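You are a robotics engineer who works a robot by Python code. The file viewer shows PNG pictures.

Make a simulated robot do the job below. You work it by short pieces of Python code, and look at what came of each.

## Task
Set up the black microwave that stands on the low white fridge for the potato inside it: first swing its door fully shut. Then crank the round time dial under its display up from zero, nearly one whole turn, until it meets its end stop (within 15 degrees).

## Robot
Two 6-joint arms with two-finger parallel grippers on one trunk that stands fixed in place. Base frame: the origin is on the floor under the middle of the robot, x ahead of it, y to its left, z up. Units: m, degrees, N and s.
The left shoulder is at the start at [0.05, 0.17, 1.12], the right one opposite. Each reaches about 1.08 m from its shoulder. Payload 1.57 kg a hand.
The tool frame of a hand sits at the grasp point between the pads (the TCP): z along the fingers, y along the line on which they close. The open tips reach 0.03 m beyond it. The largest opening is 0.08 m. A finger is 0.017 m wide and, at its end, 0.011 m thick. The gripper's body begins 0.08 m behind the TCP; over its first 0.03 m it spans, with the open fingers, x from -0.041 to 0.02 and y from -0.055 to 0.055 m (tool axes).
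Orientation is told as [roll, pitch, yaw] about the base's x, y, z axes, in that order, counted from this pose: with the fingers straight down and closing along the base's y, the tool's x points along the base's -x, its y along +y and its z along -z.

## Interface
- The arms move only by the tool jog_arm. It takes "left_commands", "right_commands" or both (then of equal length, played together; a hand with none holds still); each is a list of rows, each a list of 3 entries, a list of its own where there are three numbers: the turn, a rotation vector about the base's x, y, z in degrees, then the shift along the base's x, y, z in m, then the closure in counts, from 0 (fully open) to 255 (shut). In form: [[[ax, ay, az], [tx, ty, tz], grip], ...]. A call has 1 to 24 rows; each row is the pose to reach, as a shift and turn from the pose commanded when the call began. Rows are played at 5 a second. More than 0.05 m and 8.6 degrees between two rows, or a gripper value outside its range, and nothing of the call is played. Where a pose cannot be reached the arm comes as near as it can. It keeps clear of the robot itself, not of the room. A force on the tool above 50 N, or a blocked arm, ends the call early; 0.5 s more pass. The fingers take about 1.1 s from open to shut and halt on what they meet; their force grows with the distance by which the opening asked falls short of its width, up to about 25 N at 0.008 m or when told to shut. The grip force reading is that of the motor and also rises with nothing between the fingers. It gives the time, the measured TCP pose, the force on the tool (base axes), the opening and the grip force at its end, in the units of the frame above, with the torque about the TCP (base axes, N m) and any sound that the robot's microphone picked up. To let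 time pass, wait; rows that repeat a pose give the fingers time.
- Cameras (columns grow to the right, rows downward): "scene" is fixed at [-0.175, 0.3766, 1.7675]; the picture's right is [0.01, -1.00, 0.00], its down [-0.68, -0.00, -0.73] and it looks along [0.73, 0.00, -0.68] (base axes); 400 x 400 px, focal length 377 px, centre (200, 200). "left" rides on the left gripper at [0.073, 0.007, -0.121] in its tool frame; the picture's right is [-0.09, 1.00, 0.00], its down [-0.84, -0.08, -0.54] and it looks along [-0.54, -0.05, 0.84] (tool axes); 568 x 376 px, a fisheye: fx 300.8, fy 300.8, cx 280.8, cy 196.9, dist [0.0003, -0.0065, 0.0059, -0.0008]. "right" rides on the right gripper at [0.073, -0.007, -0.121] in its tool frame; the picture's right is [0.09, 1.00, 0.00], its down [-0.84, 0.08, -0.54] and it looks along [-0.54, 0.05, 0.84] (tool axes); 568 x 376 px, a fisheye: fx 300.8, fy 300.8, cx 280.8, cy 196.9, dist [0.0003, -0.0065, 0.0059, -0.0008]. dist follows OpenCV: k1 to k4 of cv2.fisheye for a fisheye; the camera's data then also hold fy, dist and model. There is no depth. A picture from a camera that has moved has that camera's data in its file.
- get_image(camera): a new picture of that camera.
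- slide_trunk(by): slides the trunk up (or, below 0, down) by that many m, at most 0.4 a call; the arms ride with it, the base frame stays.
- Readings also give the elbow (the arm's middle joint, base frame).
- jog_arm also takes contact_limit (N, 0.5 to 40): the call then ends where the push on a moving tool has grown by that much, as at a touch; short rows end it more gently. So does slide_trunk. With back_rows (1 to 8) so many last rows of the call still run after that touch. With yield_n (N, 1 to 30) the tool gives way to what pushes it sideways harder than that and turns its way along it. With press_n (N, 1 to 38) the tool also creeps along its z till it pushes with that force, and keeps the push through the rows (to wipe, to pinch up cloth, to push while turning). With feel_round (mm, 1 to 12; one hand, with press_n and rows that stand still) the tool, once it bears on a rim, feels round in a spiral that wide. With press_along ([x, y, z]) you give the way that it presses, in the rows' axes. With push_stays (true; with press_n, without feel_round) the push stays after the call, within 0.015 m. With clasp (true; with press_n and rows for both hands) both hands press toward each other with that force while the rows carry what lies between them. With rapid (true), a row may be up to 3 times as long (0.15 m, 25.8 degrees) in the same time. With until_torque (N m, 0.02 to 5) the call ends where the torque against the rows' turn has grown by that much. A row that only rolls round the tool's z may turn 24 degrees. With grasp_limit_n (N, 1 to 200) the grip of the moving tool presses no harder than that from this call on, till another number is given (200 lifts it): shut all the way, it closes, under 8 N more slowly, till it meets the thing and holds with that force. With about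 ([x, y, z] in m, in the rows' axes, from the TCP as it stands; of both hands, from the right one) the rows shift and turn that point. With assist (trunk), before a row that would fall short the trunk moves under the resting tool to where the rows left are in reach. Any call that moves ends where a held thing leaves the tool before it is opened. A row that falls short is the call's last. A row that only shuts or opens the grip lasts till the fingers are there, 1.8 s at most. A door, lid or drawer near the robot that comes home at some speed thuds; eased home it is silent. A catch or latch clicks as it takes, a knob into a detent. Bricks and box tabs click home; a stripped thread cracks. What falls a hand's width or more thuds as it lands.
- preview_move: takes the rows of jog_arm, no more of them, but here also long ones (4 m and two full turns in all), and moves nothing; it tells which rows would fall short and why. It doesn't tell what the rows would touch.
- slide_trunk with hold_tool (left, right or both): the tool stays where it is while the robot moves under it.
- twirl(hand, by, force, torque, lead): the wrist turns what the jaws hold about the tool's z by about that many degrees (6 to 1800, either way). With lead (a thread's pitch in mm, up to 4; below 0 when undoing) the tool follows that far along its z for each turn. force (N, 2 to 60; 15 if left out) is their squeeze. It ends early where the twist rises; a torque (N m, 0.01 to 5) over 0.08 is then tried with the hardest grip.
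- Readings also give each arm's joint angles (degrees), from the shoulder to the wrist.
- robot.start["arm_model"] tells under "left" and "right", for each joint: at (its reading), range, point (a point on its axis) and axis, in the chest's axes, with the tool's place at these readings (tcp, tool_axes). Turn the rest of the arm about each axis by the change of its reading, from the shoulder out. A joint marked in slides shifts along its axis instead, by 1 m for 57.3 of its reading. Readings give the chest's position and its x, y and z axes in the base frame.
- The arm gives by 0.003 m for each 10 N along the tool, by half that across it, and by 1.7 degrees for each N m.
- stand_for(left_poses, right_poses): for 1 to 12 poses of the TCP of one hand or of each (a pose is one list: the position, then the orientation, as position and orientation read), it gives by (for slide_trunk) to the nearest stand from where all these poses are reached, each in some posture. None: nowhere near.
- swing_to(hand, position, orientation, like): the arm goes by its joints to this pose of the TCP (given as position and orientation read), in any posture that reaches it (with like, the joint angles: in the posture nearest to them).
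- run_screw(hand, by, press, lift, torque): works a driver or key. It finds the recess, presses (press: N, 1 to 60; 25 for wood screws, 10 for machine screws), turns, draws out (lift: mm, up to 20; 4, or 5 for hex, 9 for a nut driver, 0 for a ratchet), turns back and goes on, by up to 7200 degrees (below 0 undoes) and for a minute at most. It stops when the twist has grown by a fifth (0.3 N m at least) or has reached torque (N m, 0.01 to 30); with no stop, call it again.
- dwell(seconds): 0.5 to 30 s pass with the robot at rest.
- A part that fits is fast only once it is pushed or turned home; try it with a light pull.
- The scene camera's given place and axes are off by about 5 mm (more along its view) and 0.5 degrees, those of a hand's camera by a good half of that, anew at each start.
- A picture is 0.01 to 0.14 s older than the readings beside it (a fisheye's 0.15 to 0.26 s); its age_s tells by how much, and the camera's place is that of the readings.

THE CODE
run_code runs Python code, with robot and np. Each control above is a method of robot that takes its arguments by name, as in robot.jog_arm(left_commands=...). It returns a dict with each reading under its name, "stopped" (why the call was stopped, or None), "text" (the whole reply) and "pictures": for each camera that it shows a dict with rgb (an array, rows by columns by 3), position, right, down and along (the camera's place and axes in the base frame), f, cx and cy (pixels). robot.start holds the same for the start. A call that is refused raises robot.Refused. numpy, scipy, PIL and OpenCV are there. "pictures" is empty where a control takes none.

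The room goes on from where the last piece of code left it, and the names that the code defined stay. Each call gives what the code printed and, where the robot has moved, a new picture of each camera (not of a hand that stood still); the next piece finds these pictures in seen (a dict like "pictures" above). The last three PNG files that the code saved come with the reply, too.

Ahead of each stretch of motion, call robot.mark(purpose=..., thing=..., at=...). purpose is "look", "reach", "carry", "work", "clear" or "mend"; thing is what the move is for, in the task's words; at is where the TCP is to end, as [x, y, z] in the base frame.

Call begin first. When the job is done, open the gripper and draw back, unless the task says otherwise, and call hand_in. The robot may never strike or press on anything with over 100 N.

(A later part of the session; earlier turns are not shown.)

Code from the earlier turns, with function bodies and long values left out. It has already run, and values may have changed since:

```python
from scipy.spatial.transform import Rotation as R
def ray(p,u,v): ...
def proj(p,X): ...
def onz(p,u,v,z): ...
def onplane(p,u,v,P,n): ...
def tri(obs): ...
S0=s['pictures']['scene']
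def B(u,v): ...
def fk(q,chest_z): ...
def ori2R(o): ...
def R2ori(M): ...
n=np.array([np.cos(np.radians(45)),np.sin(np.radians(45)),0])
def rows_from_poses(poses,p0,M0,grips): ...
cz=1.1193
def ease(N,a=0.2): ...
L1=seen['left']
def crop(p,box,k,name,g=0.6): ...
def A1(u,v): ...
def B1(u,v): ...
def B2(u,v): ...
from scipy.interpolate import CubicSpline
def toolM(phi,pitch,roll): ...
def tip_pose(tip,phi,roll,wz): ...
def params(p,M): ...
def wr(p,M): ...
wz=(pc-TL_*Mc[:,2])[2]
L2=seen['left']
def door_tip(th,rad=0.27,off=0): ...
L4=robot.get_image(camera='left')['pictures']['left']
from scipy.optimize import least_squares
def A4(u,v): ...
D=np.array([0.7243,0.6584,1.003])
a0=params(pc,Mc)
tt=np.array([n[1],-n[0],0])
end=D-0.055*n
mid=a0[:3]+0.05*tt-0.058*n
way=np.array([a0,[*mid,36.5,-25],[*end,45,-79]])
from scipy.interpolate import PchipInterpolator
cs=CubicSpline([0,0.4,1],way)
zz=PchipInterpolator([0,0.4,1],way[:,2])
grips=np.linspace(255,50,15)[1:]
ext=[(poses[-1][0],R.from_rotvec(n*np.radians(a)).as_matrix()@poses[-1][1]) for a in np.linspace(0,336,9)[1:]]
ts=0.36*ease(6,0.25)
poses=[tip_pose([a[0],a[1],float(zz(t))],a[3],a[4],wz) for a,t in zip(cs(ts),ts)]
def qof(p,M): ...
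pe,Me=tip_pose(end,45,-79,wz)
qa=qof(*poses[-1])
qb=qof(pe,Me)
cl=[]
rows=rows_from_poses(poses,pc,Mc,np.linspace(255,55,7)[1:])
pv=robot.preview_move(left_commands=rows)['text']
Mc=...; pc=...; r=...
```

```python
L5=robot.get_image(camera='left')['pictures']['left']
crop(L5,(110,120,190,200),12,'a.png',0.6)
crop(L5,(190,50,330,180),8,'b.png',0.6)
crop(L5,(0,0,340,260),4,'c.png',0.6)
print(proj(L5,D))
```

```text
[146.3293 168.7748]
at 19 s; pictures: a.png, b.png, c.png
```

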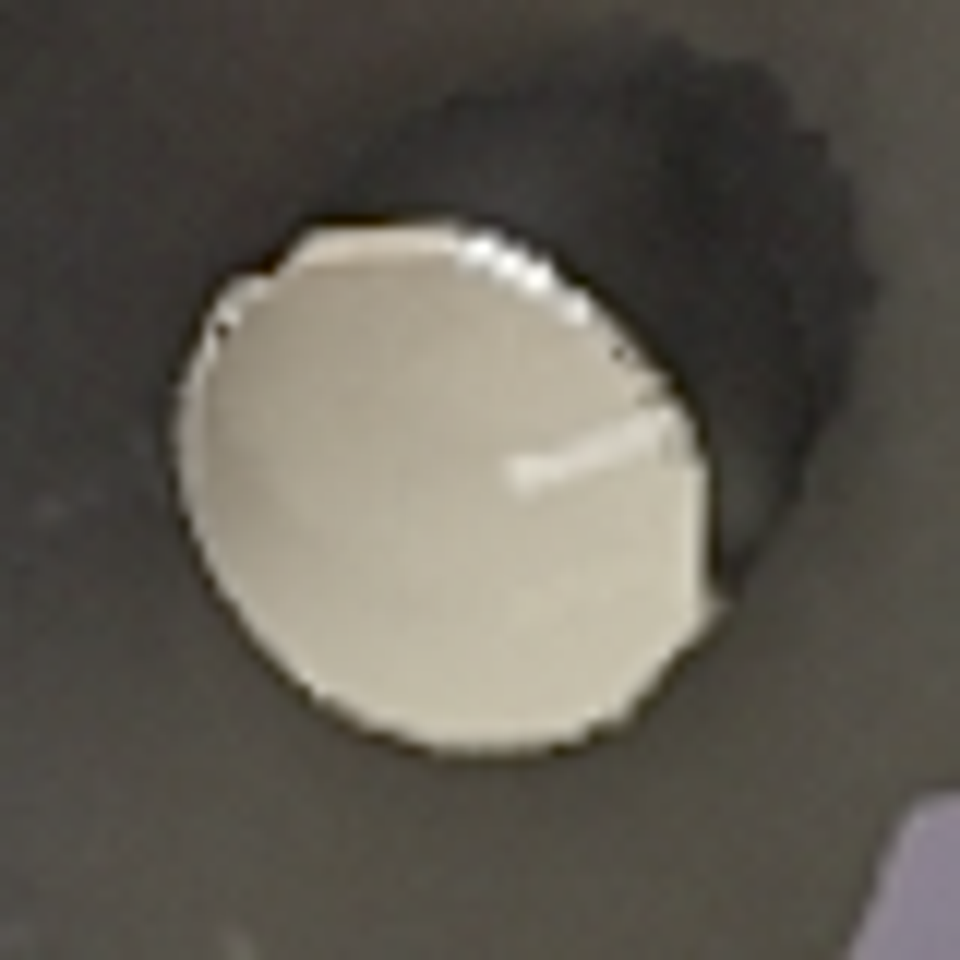

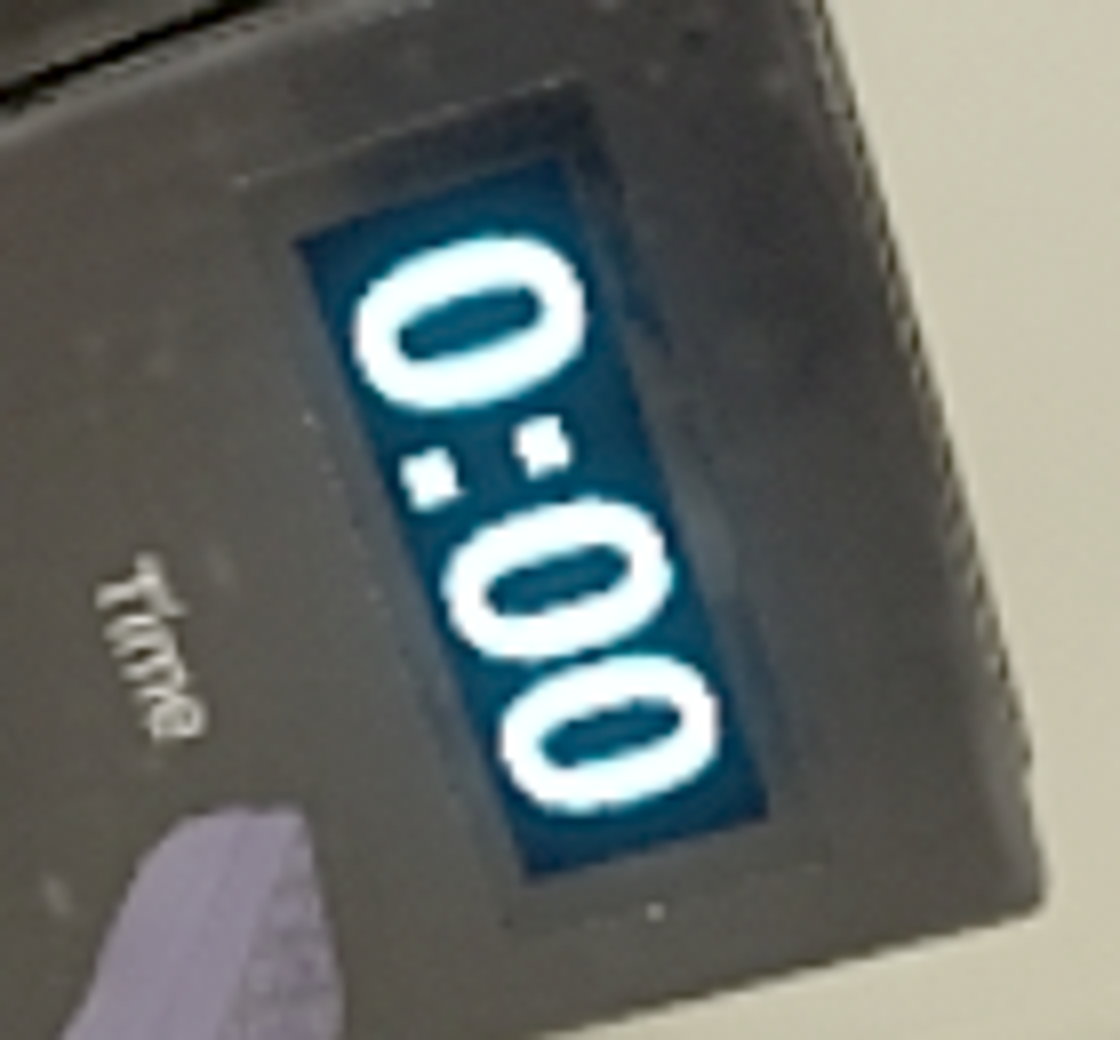

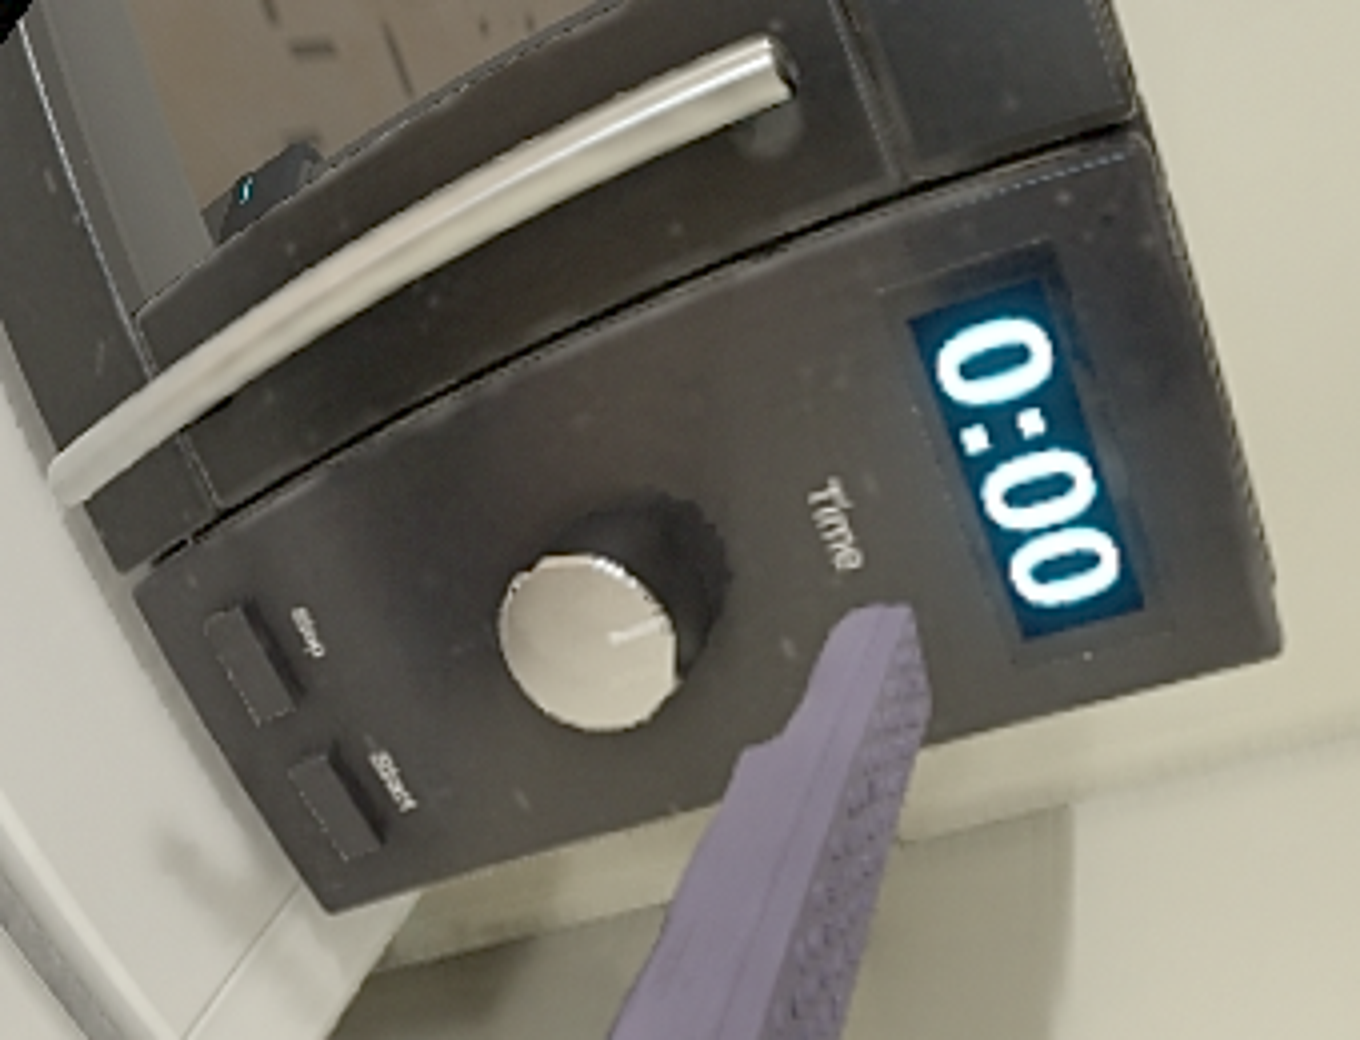

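```python
def cv(x0,y0,k): return lambda u,v:(x0+u/k,y0+v/k)
c1=cv(110,70,11);c4=cv(420,70,9);c4d=cv(430,195,14);c5=cv(190,50,8);c5d=cv(110,120,12);c5c=cv(0,0,4);c2=cv(20,10,3)
obs=[]
def add(p,c,**k):
    for nme,uv in k.items(): obs.append((p,nme,c(*uv)))
add(L1,c1,dTL=(72,705),dTR=(280,283),dBR=(428,362),dBL=(228,780),cU=(212,568),cL=(279,603),dial=(860,778),mk=(825,748),TR=(190,105),time=(497,655))
add(L1,B1,BR=(1252,662),BL=(1132,1088))
add(L4,c4,dTL=(328,507),dTR=(836,452),dBR=(778,697),dBL=(280,792),cU=(523,589),cL=(500,709),TR=(972,185),time=(482,1005))
add(L4,c4d,dial=(575,660),mk=(640,603))
add(L5,c5,dTL=(555,157),dTR=(768,818),dBR=(527,884),dBL=(295,242),cU=(543,444),cL=(430,479),TR=(1052,908),time=(152,650))
add(L5,c5d,dial=(436,496),mk=(508,476));add(L5,c5c,BR=(330,915),BL=(130,588))
add(L2,c2,dTL=(976,160),dTR=(1074,146),dBR=(1072,194),dBL=(978,208),TR=(1094,97))
add(S0,B2,dial=(502,638),TR=(535,190),BR=(657,850),time=(433,480))
def adj(p,x):
    q=dict(p);Rc=np.stack([p['right'],p['down'],p['along']],1)
    q['position']=p['position']+Rc@x[:3];Rn=Rc@R.from_rotvec(x[3:6]).as_matrix()
    q['right'],q['down'],q['along']=Rn.T;return q
def bundle(extra=None):
    names=sorted({o[1] for o in obs});views=[]
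    for o in obs:
        if o[0] is not S0 and not any(o[0] is v for v in views): views.append(o[0])
    X0=np.array([tri([(p,*uv) for p,m,uv in obs if m==nm])[0] for nm in names])
    nv=len(views)
    def un(x): return x[:6],x[6:12],x[12:12+6*nv].reshape(nv,6),dict(zip(names,x[12+6*nv:].reshape(-1,3)))
    def cam(p,x):
        h,sc,pv,_=un(x)
        if p is S0: return adj(p,sc)
        i=[p is v for v in views].index(True);return adj(p,h+pv[i])
    def res(x):
        h,sc,pv,P=un(x);o=[]
        cams={id(p):cam(p,x) for p in views+[S0]}
        for p,m,uv in obs: o+=list((proj(cams[id(p)],P[m])-uv)/(0.8 if m in('TR','BR','BL','time') else 0.35))
        o+=list(h[:3]/0.003)+list(h[3:]/np.radians(0.3))+list(sc[:3]/0.006)+list(sc[3:]/np.radians(0.5))
        o+=list(pv[:,:3].ravel()/0.0004)+list(pv[:,3:].ravel()/np.radians(0.08))
        o+=[(P['dTL'][2]-P['dTR'][2])/0.0003,(P['BL'][2]-P['BR'][2])/0.001]+list((P['TR']-P['BR'])[:2]/0.001)
        if extra: o+=extra(h,P)
        return np.array(o)
    sol=least_squares(res,np.r_[np.zeros(12+6*nv),X0.ravel()],x_scale=0.001)
    h,sc,pv,P=un(sol.x);sd=np.sqrt(np.diag(np.linalg.inv(sol.jac.T@sol.jac)));SD=un(sd)[3]
    print('cost',2*sol.cost,len(sol.fun)-len(sol.x),'hand',h[:3],np.degrees(h[3:]),'scene',sc[:3],np.degrees(sc[3:]))
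    for k in names: print(k,P[k],'n',round(P[k]@n,4),'t',round(P[k]@tt,4),SD[k])
    return h,sc,P
h,sc,P=bundle()
```

```text
cost 16.7844731290843 54 hand [-0.0013  0.0013 -0.0034] [-0.1878 -0.136   0.0023] scene [ 0.0005  0.0006 -0.0004] [-0.0311  0.08    0.0303]
BL [0.6879 0.7118 0.8695] n 0.9898 t -0.0169 [0.0027 0.0018 0.0023]
BR [0.7641 0.6349 0.8693] n 0.9893 t 0.0913 [0.0029 0.0014 0.0022]
TR [0.7643 0.6349 1.1393] n 0.9894 t 0.0915 [0.0029 0.0014 0.0009]
cL [0.718  0.6772 1.0934] n 0.9865 t 0.0289 [0.0024 0.0014 0.001 ]
cU [0.7183 0.6774 1.1045] n 0.9869 t 0.0289 [0.0024 0.0014 0.001 ]
dBL [0.6997 0.6955 1.0892] n 0.9866 t 0.003 [0.0023 0.0014 0.001 ]
dBR [0.7495 0.6467 1.0885] n 0.9873 t 0.0727 [0.0026 0.0013 0.001 ]
dTL [0.7001 0.6959 1.1141] n 0.9871 t 0.003 [0.0023 0.0014 0.0009]
dTR [0.7492 0.6466 1.1141] n 0.987 t 0.0725 [0.0026 0.0014 0.0009]
dial [0.7107 0.6575 1.0089] n 0.9675 t 0.0376 [0.0024 0.0012 0.0013]
mk [0.7079 0.6555 1.0169] n 0.964 t 0.0371 [0.0024 0.0012 0.0012]
time [0.7236 0.6715 1.0614] n 0.9865 t 0.0369 [0.0028 0.0014 0.0013]
at 19 s; pictures: none, as the robot has not moved
```

```python
robot.mark(purpose='reach',thing='time dial',at=[float(pc[0]),float(pc[1]),1.008])
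r=robot.slide_trunk(by=-0.112);print(r['text'])
L6=robot.get_image(camera='left')['pictures']['left']
print(proj(adj(L6,h),P['dial']))
crop(L6,(235,70,335,170),10,'a.png',0.6)
crop(L6,(340,30,480,160),8,'b.png',0.6)
crop(L6,(60,0,400,260),4,'c.png',0.6)
```

```text
time: 21.0
left_position: [0.6638, 0.5979, 1.0079]
left_orientation: [90.2, 11.0, -45.2]
left_force: [-0.3, 0.7, -0.3]
left_wrist_torque: [-0.01, 0.04, 0.03]
left_finger_gap: 0.0627
left_finger_force: 0.0
left_joint angles: [30.8, 0.0, 3.7, 3.9, 89.2, 14.0, 169.7]
left_elbow: [0.4232, 0.3911, 1.0069]
right_position: [0.4302, -0.059, 0.7887]
right_orientation: [-5.5, 3.4, 18.8]
right_force: [0.5, 0.0, 0.4]
right_wrist_torque: [-0.01, -0.01, 0.02]
right_finger_gap: 0.0798
right_finger_force: 0.0
right_joint angles: [-19.2, 0.0, 0.3, 0.3, -5.5, -93.4, 0.1]
right_elbow: [0.342, -0.0704, 1.0108]
trunk travel left (down, up): [-0.513, 0.457]
chest position: [-0.0006, 0.0005, 1.0074]
chest axes: [[1.0, 0.0, -0.0001], [0.0, 1.0, -0.0006], [0.0001, 0.0006, 1.0]]
[281.2033 118.8598]
at 21 s; pictures: scene, right, left, a.png, b.png, c.png
```

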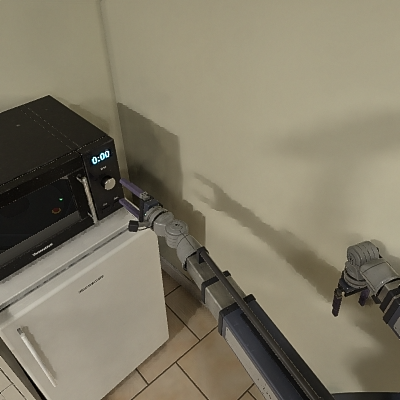

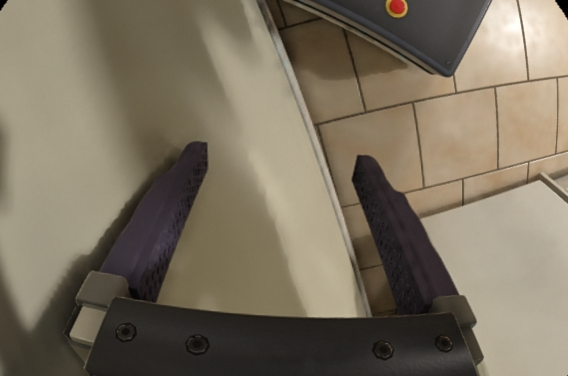

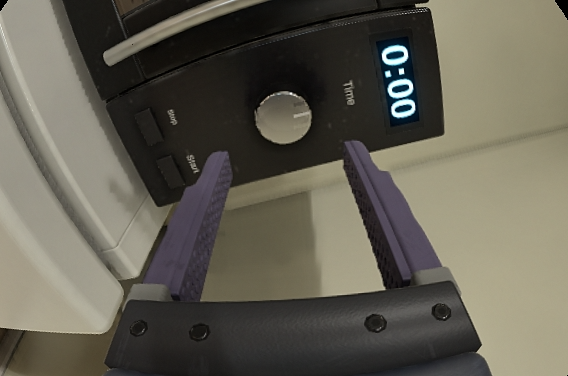

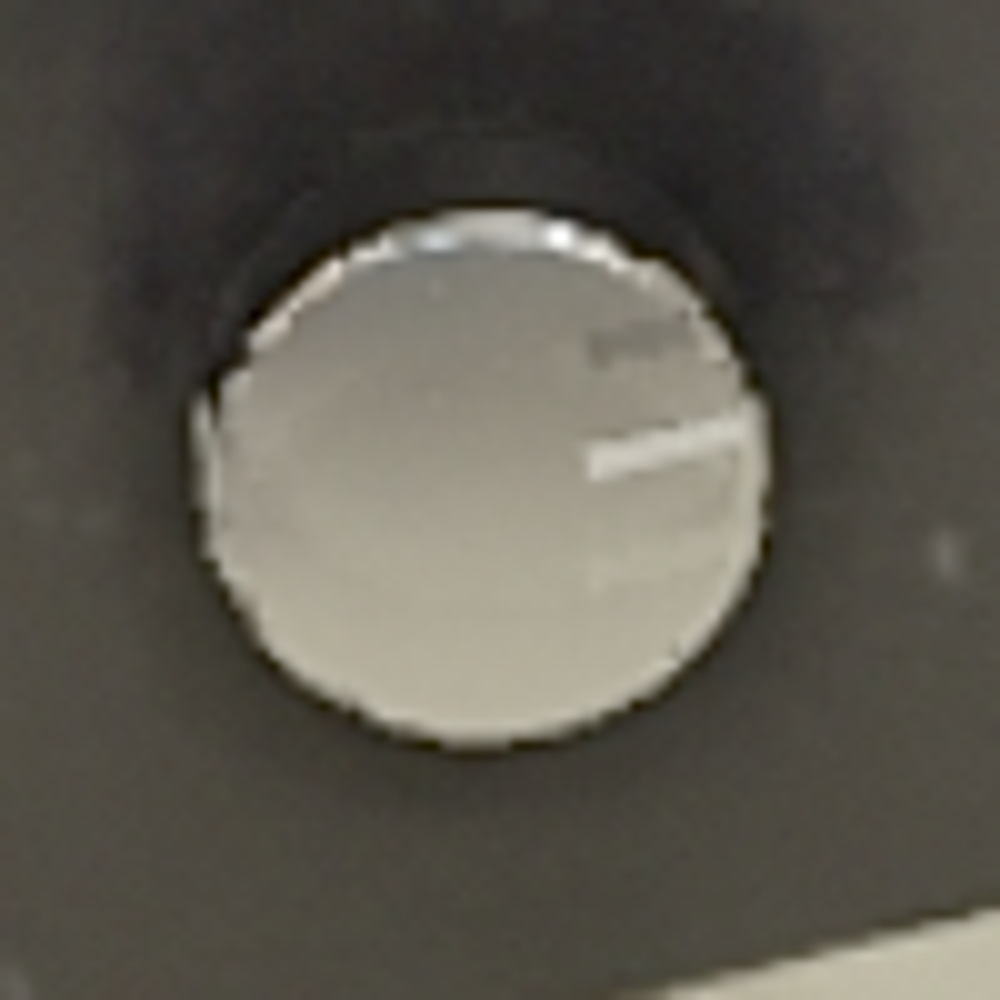

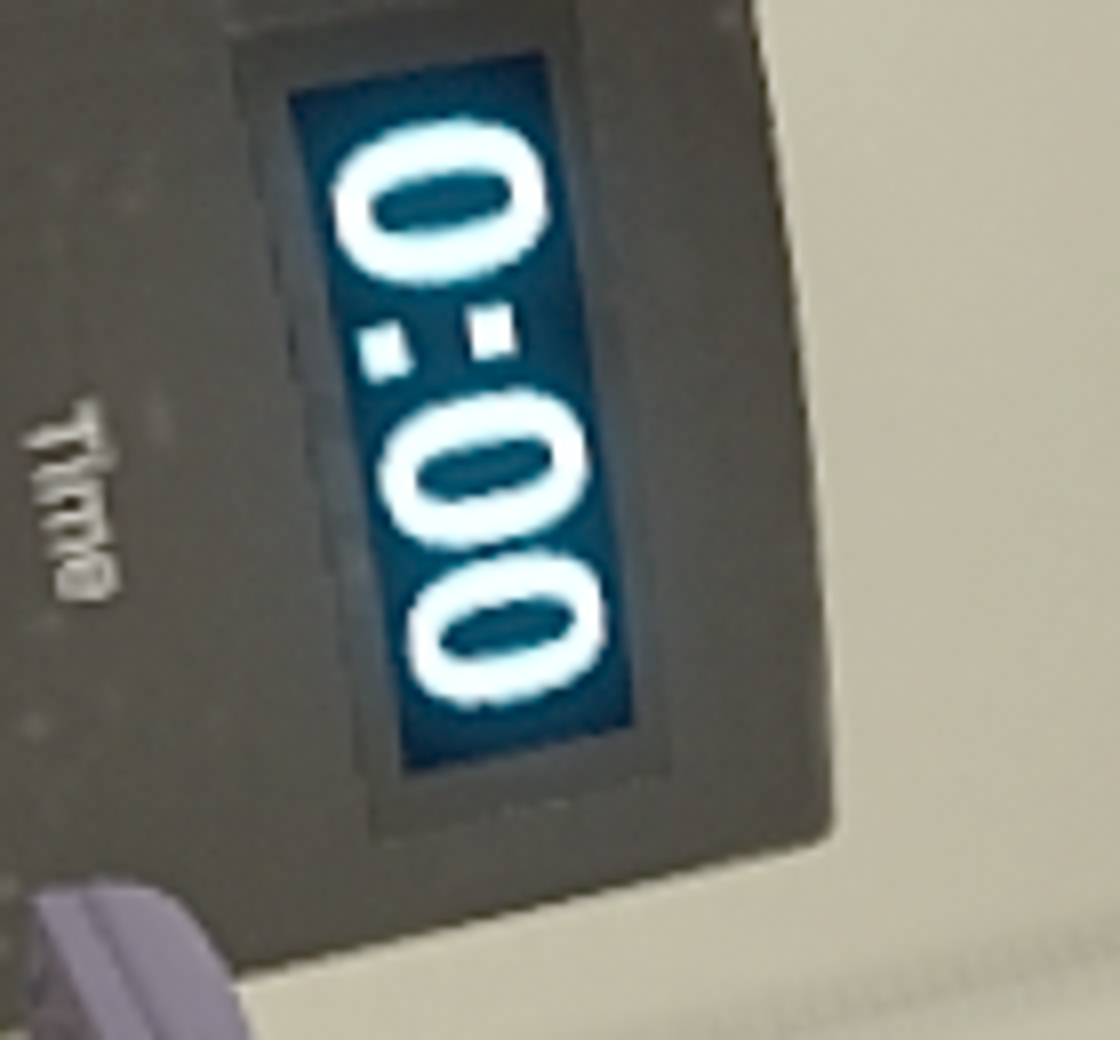

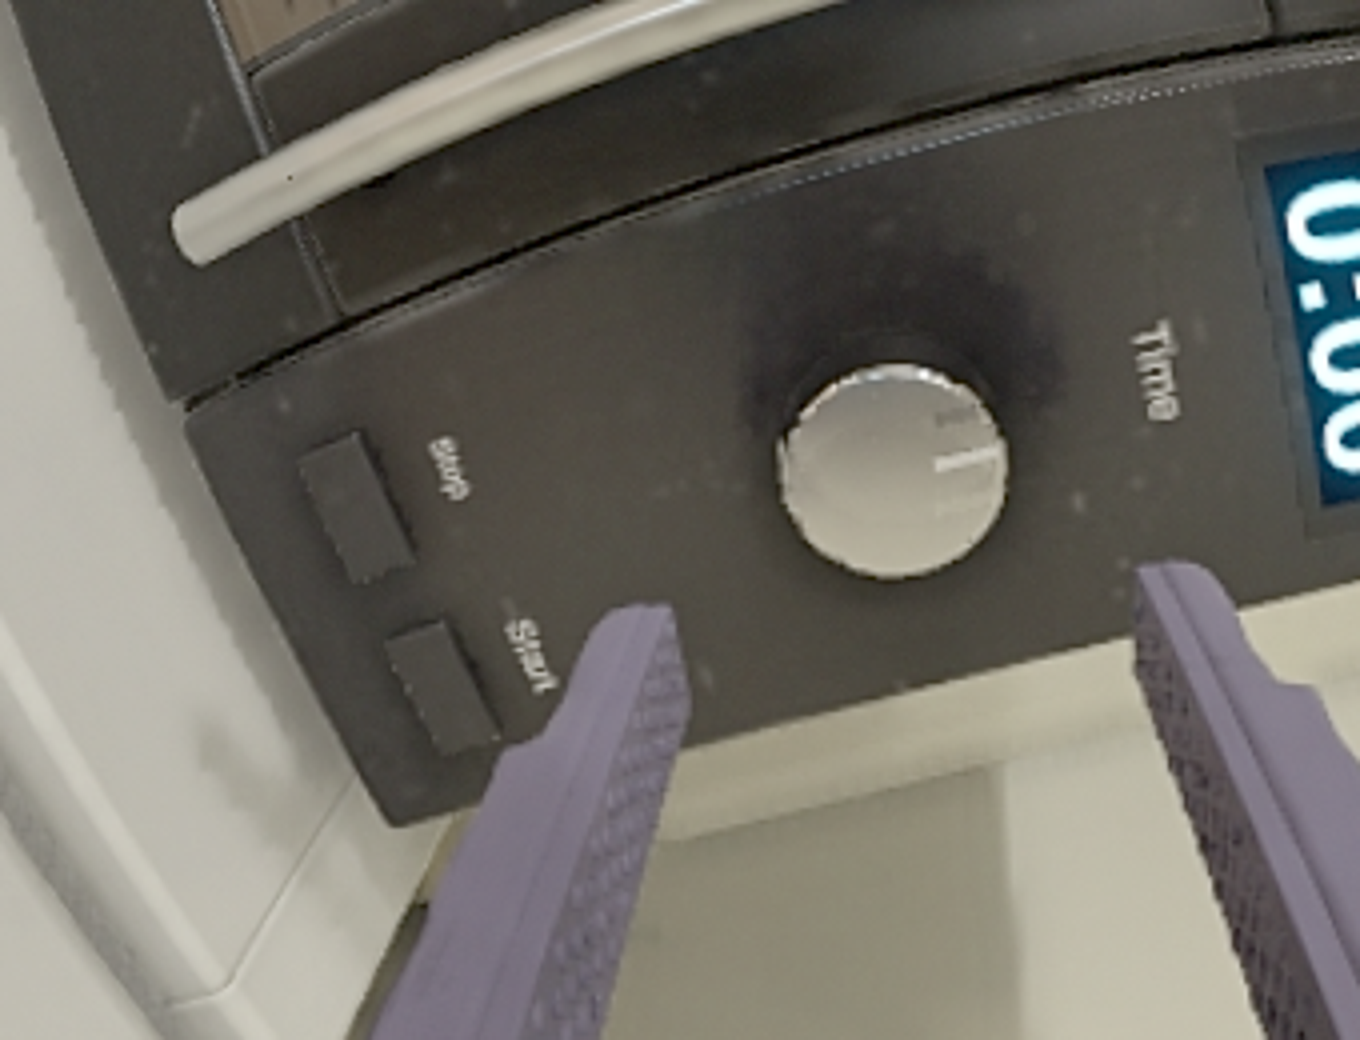

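```python
c6d=cv(235,70,10);c6=cv(340,30,8);c6c=cv(60,0,4)
add(L6,c6,dTL=(546,50),dTR=(634,725),dBR=(404,775),dBL=(289,94),cU=(491,332),cL=(385,352),TR=(836,838),time=(76,500))
add(L6,c6d,dial=(486,492),mk=(588,465));add(L6,c6c,BR=(393,830),BL=(182,420))
h,sc,P=bundle()
p6=np.array(r['left_position']);M6=ori2R(r['left_orientation'])
tips=[(p6+M6@[0,-0.03135,0.03],c6c(680,655)),(p6+M6@[0,0.03135,0.03],c6c(1135,620))]
for X,uv in tips: print(proj(L6,X),proj(adj(L6,h),X),uv)
def ex(h,P):
    o=[]
    for X,uv in tips: o+=list((proj(adj(L6,h),X)-uv)/[0.7,1.5])
    o.append(((P['TR']+P['BL'])@n/2-0.992)/0.002)
    return o
h,sc,P=bundle(ex)
print('dial in tool',M6.T@(P['dial']-p6))
La=adj(L6,h)
print('diam',np.linalg.norm(onplane(La,*c6d(205,490),P['dial'],n)-onplane(La,*c6d(768,490),P['dial'],n)))
```

```text
cost 33.279696504733124 78 hand [-0.0012  0.0014 -0.0044] [-0.1663 -0.131   0.0011] scene [ 0.0005  0.0007 -0.0001] [-0.0175  0.0853  0.013 ]
BL [0.687  0.7111 0.8712] n 0.9886 t -0.0171 [0.0023 0.0017 0.0018]
BR [0.7629 0.6345 0.871 ] n 0.9881 t 0.0907 [0.0024 0.0012 0.0017]
TR [0.763  0.6346 1.14  ] n 0.9883 t 0.0908 [0.0023 0.0013 0.0008]
cL [0.7168 0.6767 1.0941] n 0.9854 t 0.0283 [0.002  0.0013 0.0008]
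cU [0.7171 0.677  1.1052] n 0.9858 t 0.0284 [0.002  0.0013 0.0008]
dBL [0.6987 0.6951 1.0898] n 0.9856 t 0.0026 [0.0019 0.0013 0.0008]
dBR [0.7477 0.6464 1.0895] n 0.9857 t 0.0716 [0.0021 0.0012 0.0008]
dTL [0.6984 0.6952 1.115 ] n 0.9854 t 0.0023 [0.0019 0.0013 0.0008]
dTR [0.7473 0.6463 1.115 ] n 0.9854 t 0.0715 [0.0021 0.0012 0.0007]
dial [0.7095 0.6569 1.0101] n 0.9662 t 0.0372 [0.0019 0.0011 0.0009]
mk [0.7068 0.6551 1.0177] n 0.963 t 0.0366 [0.0019 0.0011 0.0009]
time [0.7227 0.6712 1.062 ] n 0.9856 t 0.0364 [0.0021 0.0013 0.0009]
[226.2809 166.4531] [230.4311 163.9707] (230.0, 163.75)
[337.437  157.4916] [338.7965 155.2696] (343.75, 155.0)
cost 47.535523049366425 83 hand [-0.0024  0.0004  0.0002] [-0.1905 -0.1239 -0.1455] scene [ 0.0001  0.0004 -0.0002] [ 0.0409  0.0454 -0.0125]
BL [0.691  0.713  0.8691] n 0.9928 t -0.0155 [0.0014 0.0012 0.0014]
BR [0.7675 0.6367 0.8688] n 0.9929 t 0.0925 [0.0016 0.0008 0.0013]
TR [0.7676 0.6373 1.1385] n 0.9934 t 0.0922 [0.0014 0.0007 0.0006]
cL [0.7214 0.6795 1.0923] n 0.9906 t 0.0296 [0.0011 0.0007 0.0005]
cU [0.7217 0.6797 1.1035] n 0.991 t 0.0297 [0.0011 0.0007 0.0005]
dBL [0.7032 0.6979 1.088 ] n 0.9907 t 0.0038 [0.0011 0.0007 0.0005]
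dBR [0.7523 0.649  1.0878] n 0.9909 t 0.0731 [0.0012 0.0007 0.0005]
dTL [0.7029 0.698  1.1133] n 0.9906 t 0.0034 [0.0011 0.0007 0.0004]
dTR [0.752  0.649  1.1133] n 0.9906 t 0.0729 [0.0012 0.0007 0.0005]
dial [0.714  0.6593 1.0081] n 0.9711 t 0.0387 [0.0012 0.0006 0.0006]
mk [0.7113 0.6575 1.0157] n 0.9679 t 0.038 [0.0012 0.0006 0.0005]
time [0.7272 0.6739 1.0601] n 0.9907 t 0.0377 [0.0014 0.0008 0.0006]
dial in tool [ 0.0081 -0.0017  0.0789]
diam 0.038927411940047785
at 21 s; pictures: none, as the robot has not moved
```

```python
dt=0.0382-p6@tt;dn=0.956-p6@n
rows=[]
for t in ease(8,0.3):
    sh=dn*t*n+dt*min(1,1-(1-min(1,t/0.75))**2)*tt
    rows.append([[0,0,0],[float(x) for x in sh],int(55+25*t)])
pv=robot.preview_move(left_commands=rows)['text'];print(pv)
if pv.startswith('every'):
    robot.mark(purpose='reach',thing='time dial',at=[float(x) for x in p6+sh])
    r=robot.jog_arm(left_commands=rows);print(r['text'])
    L7=robot.get_image(camera='left')['pictures']['left']
    p7=np.array(r['left_position']);M7=ori2R(r['left_orientation'])
    print(proj(adj(L7,h),P['dial']),M7.T@(P['dial']-p7))
    crop(L7,(205,90,365,230),7,'a.png',0.6)
    crop(L7,(380,70,540,220),7,'b.png',0.6)
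```

```text
every row is in reach
time: 23.2
left_position: [0.7035, 0.6502, 1.0071]
left_orientation: [90.0, 11.0, -45.1]
left_force: [-0.7, 0.0, 0.0]
left_wrist_torque: [0.02, -0.04, -0.04]
left_finger_gap: 0.0536
left_finger_force: 0.1
left_joint angles: [33.0, 0.0, 5.4, 5.7, 89.6, 11.7, 169.4]
left_elbow: [0.4631, 0.4388, 1.009]
right_position: [0.4302, -0.0589, 0.7886]
right_orientation: [-5.5, 3.4, 18.8]
right_force: [-0.1, 0.4, 0.6]
right_wrist_torque: [0.0, -0.01, -0.01]
right_finger_gap: 0.0798
right_finger_force: 0.1
right_joint angles: [-19.2, 0.0, 0.3, 0.3, -5.5, -93.4, 0.1]
right_elbow: [0.342, -0.0704, 1.0108]
left joints allow a turn about the tool's z of: [340.0, 0.0]
trunk travel left (down, up): [-0.513, 0.457]
chest position: [-0.0005, 0.0006, 1.0074]
chest axes: [[1.0, 0.0, -0.0002], [0.0, 1.0, -0.0007], [0.0002, 0.0007, 1.0]]
[290.9221 171.4015] [-0.0007  0.0012  0.0138]
at 23 s; pictures: scene, left, a.png, b.png
```

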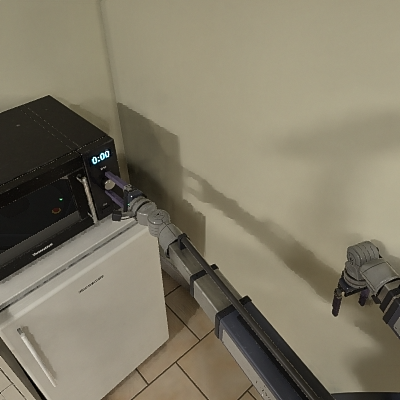

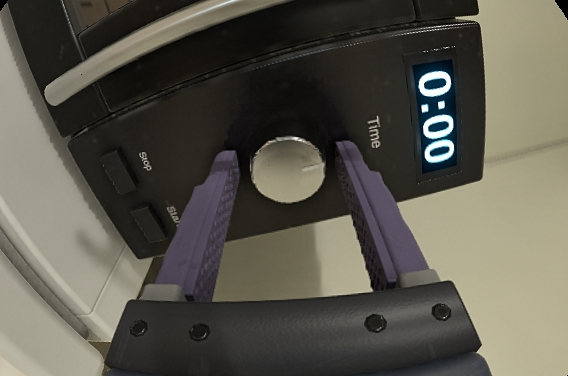

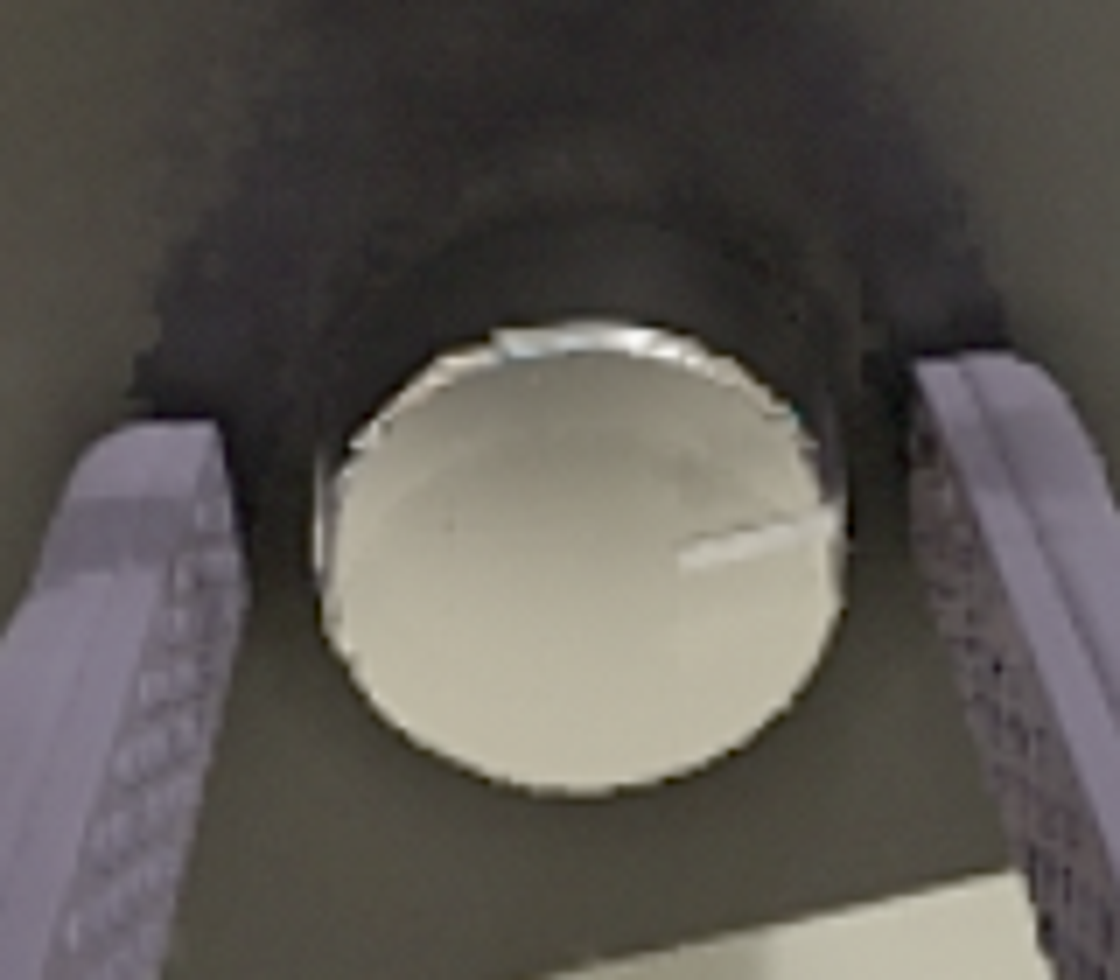

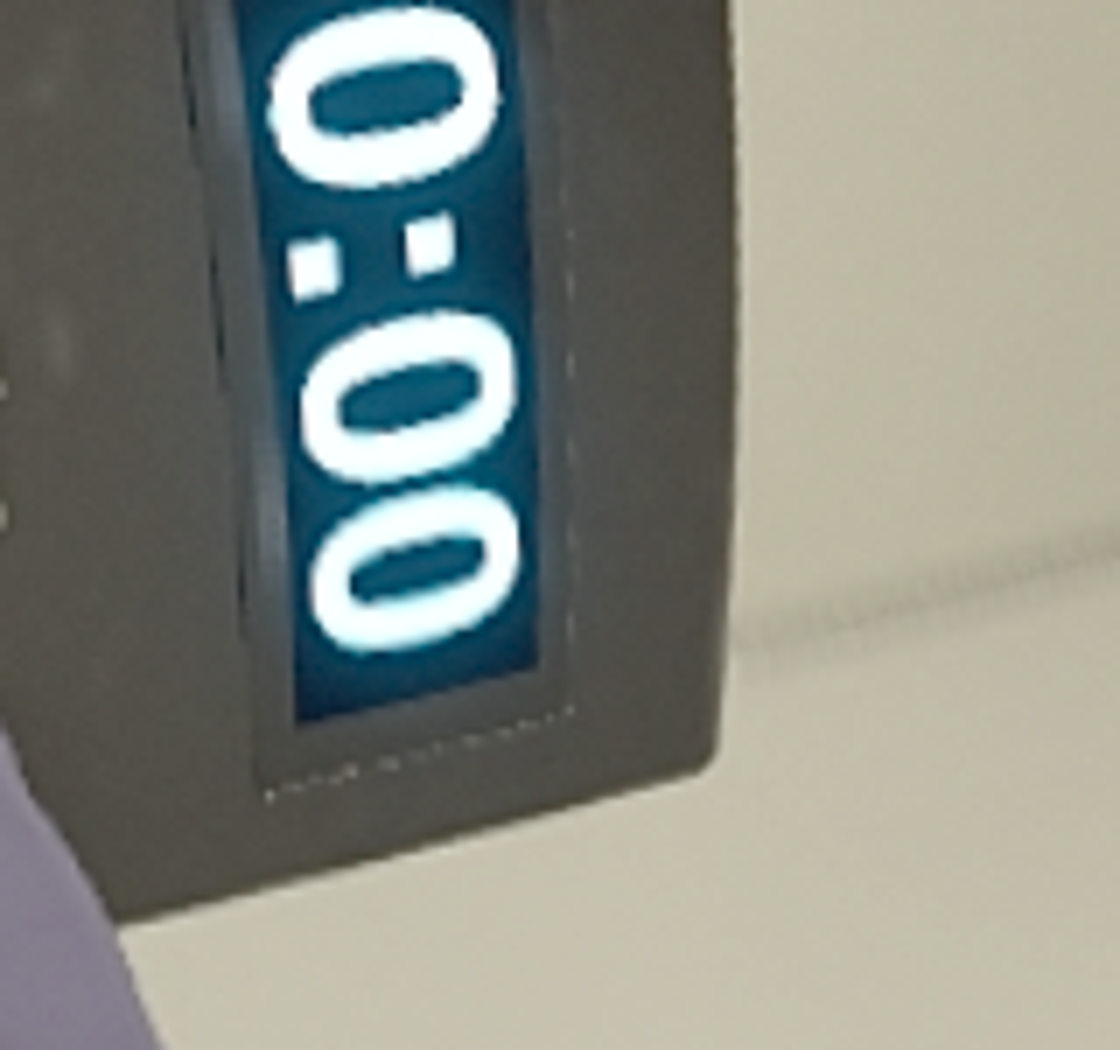

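```python
robot.mark(purpose='work',thing='time dial',at=[float(x) for x in p7])
r=robot.jog_arm(left_commands=[[[0,0,0],[0,0,0],255]],grasp_limit_n=14)
print({k:r[k] for k in r if k.startswith('left_') or k in('stopped','heard')})
if np.linalg.norm(r['left_force'])<10 and 0.03<r['left_finger_gap']<0.045:
    rows=[[[float(x) for x in n*270*t],[0,0,0],255] for t in ease(20,0.18)]
    r=robot.jog_arm(left_commands=rows,until_torque=0.25);print(r['text'])
    L8=robot.get_image(camera='left')['pictures']['left']
    crop(L8,(100,0,480,300),3,'a.png',0.6)
```

```text
{'stopped': None, 'left_position': [0.7034, 0.6501, 1.0087], 'left_orientation': [90.0, 10.9, -45.1], 'left_force': [1.0, 1.2, 5.2], 'left_mean force': [0.03, 0.59, 1.28], 'left_wrist_torque': [0.04, -0.1, 0.01], 'left_finger_gap': 0.0407, 'left_finger_force': 12.7, 'left_joint angles': [33.0, 0.0, 5.4, 5.7, 89.3, 11.8, 169.8], 'left_elbow': [0.4631, 0.4388, 1.009]}
time: 29.0
left_position: [0.7032, 0.6501, 1.009]
left_orientation: [91.1, -78.6, -46.1]
left_force: [2.6, 1.2, 4.8]
left_wrist_torque: [0.1, -0.12, -0.01]
left_finger_gap: 0.0407
left_finger_force: 12.0
left_joint angles: [33.0, 0.0, 5.5, 5.7, 88.8, 12.0, -100.3]
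left_elbow: [0.4631, 0.4388, 1.009]
right_position: [0.4302, -0.059, 0.7887]
right_orientation: [-5.5, 3.4, 18.8]
right_force: [-0.2, -0.3, 0.0]
right_wrist_torque: [-0.01, -0.06, 0.0]
right_finger_gap: 0.0798
right_finger_force: 0.0
right_joint angles: [-19.2, 0.0, 0.3, 0.3, -5.5, -93.4, 0.1]
right_elbow: [0.342, -0.0704, 1.0108]
left joints allow a turn about the tool's z of: [70.0, -270.0]
trunk travel left (down, up): [-0.513, 0.457]
chest position: [-0.0006, 0.0004, 1.0074]
chest axes: [[1.0, 0.0, 0.0], [0.0, 1.0, -0.0005], [0.0, 0.0005, 1.0]]
heard: click, click, click, click
at 29 s; pictures: scene, left, a.png
```

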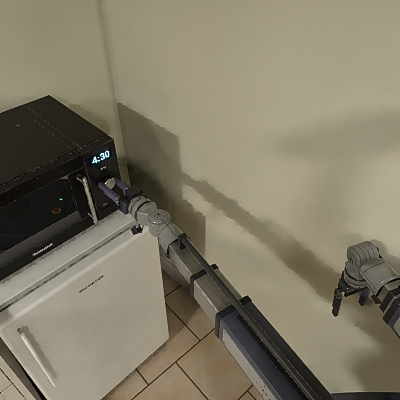

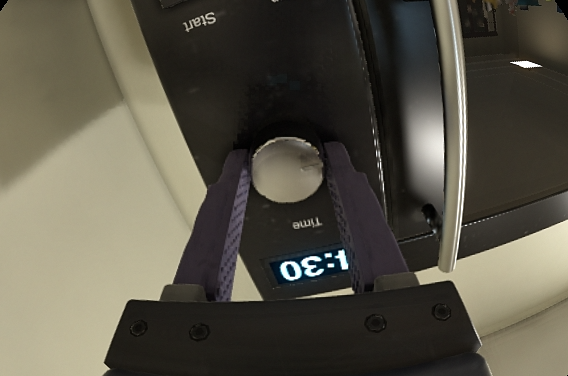

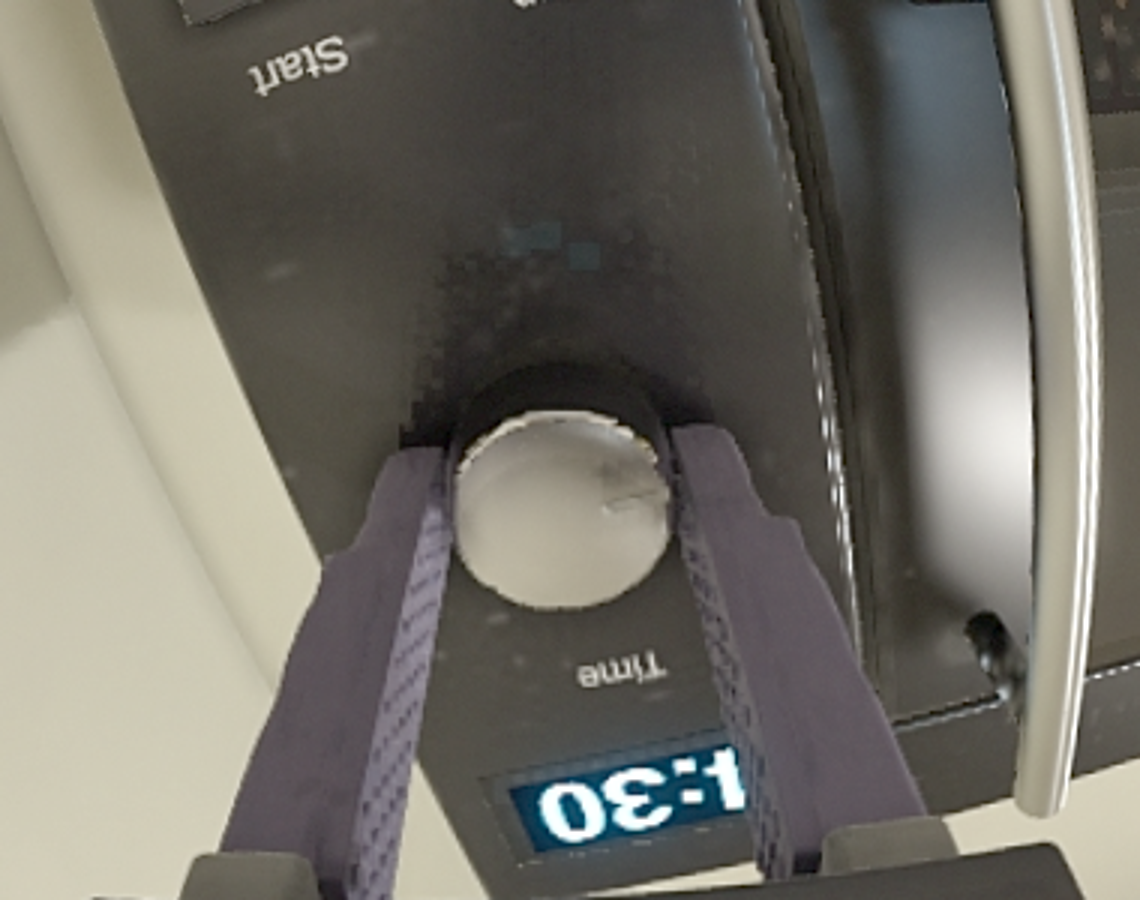

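```python
robot.mark(purpose='work',thing='time dial',at=[float(x) for x in p7])
rows=[[[float(x) for x in n*a],[0,0,0],255] for a in np.linspace(0,70,15)[1:]]
r=robot.jog_arm(left_commands=rows,until_torque=0.2);print(r['text'])
print('axial torque',np.array(r['left_wrist_torque'])@n,'turned',169.8-r['left_joint angles'][6])
L9=robot.get_image(camera='left')['pictures']['left']
crop(L9,(80,20,460,320),3,'a.png',0.6)
```

```text
time: 32.3
left_position: [0.7027, 0.6494, 1.0071]
left_orientation: [90.0, -14.8, -44.9]
left_force: [-0.9, -0.4, 3.3]
left_wrist_torque: [0.08, -0.07, 0.0]
left_finger_gap: 0.0411
left_finger_force: 14.1
left_joint angles: [33.0, 0.0, 5.5, 5.6, 89.5, 12.1, -164.7]
left_elbow: [0.4631, 0.4388, 1.009]
right_position: [0.4293, -0.0595, 0.7885]
right_orientation: [-5.5, 3.4, 18.8]
right_force: [-0.4, 0.7, 0.6]
right_wrist_torque: [0.0, -0.01, 0.0]
right_finger_gap: 0.0798
right_finger_force: 0.1
right_joint angles: [-19.1, 0.0, 0.2, 0.2, -5.5, -93.4, 0.0]
right_elbow: [0.3403, -0.0687, 1.0098]
left joints allow a turn about the tool's z of: [0.0, -330.0]
trunk travel left (down, up): [-0.513, 0.457]
chest position: [-0.0007, 0.0004, 1.0074]
chest axes: [[1.0, 0.0, 0.0], [0.0, 1.0, -0.0004], [0.0, 0.0004, 1.0]]
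heard: click, click
stopped in row 14 (left hand): the torque grew by the amount asked; the commanded pose is now the measured one
axial torque 0.007071067811865482 turned 334.5
at 32 s; pictures: scene, left, a.png
```

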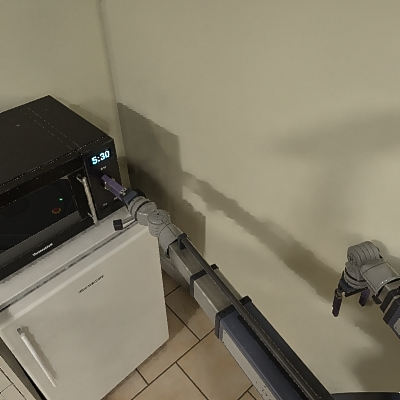

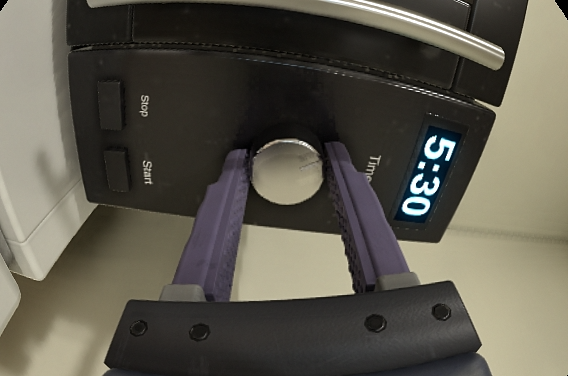

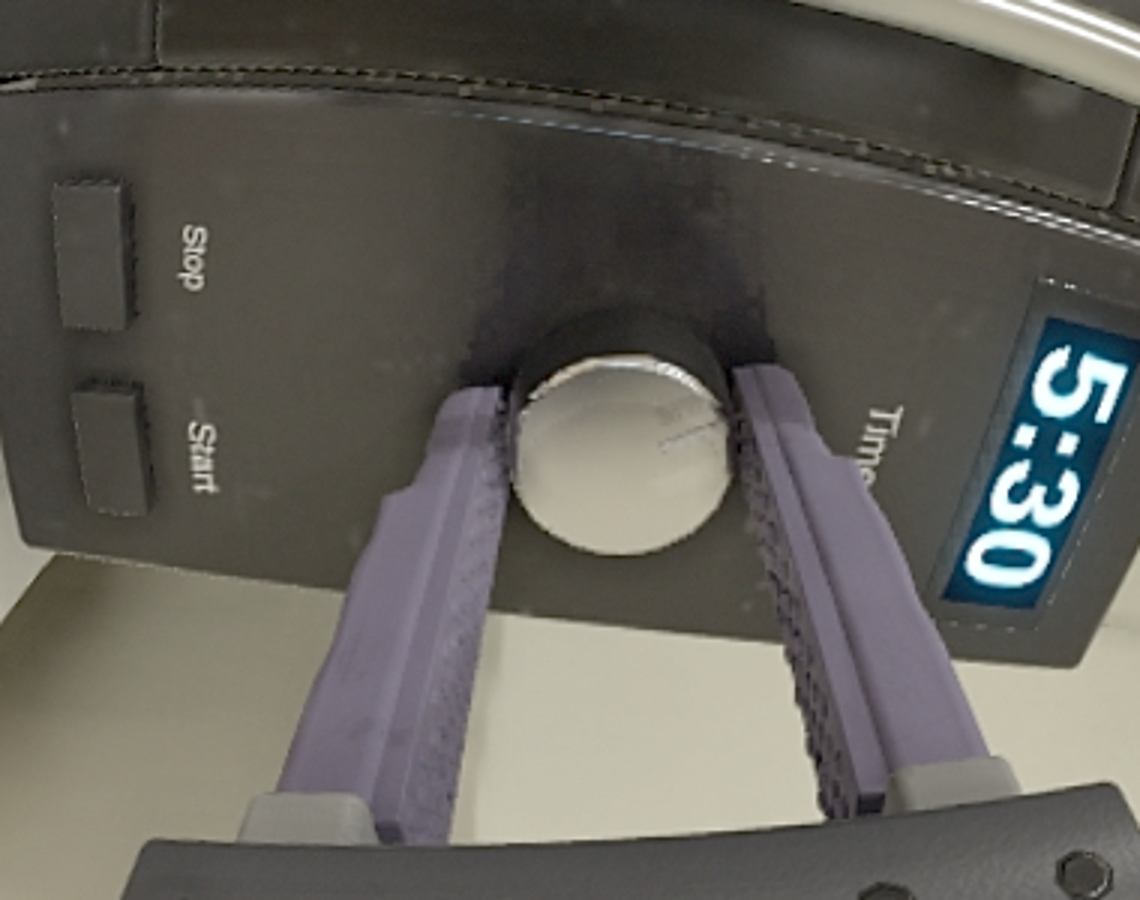

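```python
c9=cv(80,20,3);La=adj(L9,h)
a=onplane(La,*c9(660,447),P['mk'],n);b=onplane(La,*c9(722,421),P['mk'],n)
ang=np.degrees(np.arctan2((b-a)@tt,(b-a)[2]))%360;print('mark angle',ang)
p9=np.array(r['left_position'])
rows=[[[0,0,0],[0,0,0],60]]+[[[0,0,0],[float(x) for x in -0.12*t*n],int(60*max(0,1-t*1.3))] for t in ease(8,0.3)]
pv=robot.preview_move(left_commands=rows)['text'];print(pv)
if pv.startswith('every') and 322<ang<334:
    robot.mark(purpose='clear',thing='time dial',at=[float(x) for x in p9-0.12*n])
    r=robot.jog_arm(left_commands=rows);print(r['text'])
    L10=robot.get_image(camera='left')['pictures']['left'];S10=robot.get_image(camera='scene')['pictures']['scene']
    crop(L10,(220,40,420,180),6,'a.png',0.8)
    crop(S10,(0,80,180,300),5,'b.png',0.55)
```

```text
mark angle 324.3657188981966
every row is in reach
time: 35.0
left_position: [0.619, 0.5645, 1.0075]
left_orientation: [90.2, -14.9, -45.0]
left_force: [0.2, 0.5, -0.3]
left_wrist_torque: [-0.02, 0.04, 0.0]
left_finger_gap: 0.08
left_finger_force: 0.1
left_joint angles: [30.0, 0.0, 2.1, 2.3, 89.2, 15.1, -164.3]
left_elbow: [0.3789, 0.3591, 1.0079]
right_position: [0.4293, -0.0595, 0.7885]
right_orientation: [-5.5, 3.4, 18.8]
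right_force: [-0.9, 0.5, -0.3]
right_wrist_torque: [0.01, -0.02, -0.04]
right_finger_gap: 0.0798
right_finger_force: 0.1
right_joint angles: [-19.1, 0.0, 0.2, 0.2, -5.5, -93.4, 0.0]
right_elbow: [0.3403, -0.0687, 1.0098]
left joints allow a turn about the tool's z of: [0.0, -330.0]
trunk travel left (down, up): [-0.513, 0.457]
chest position: [-0.0006, 0.0004, 1.0074]
chest axes: [[1.0, 0.0, -0.0001], [0.0, 1.0, -0.0005], [0.0001, 0.0005, 1.0]]
at 35 s; pictures: scene, left, a.png, b.png
```

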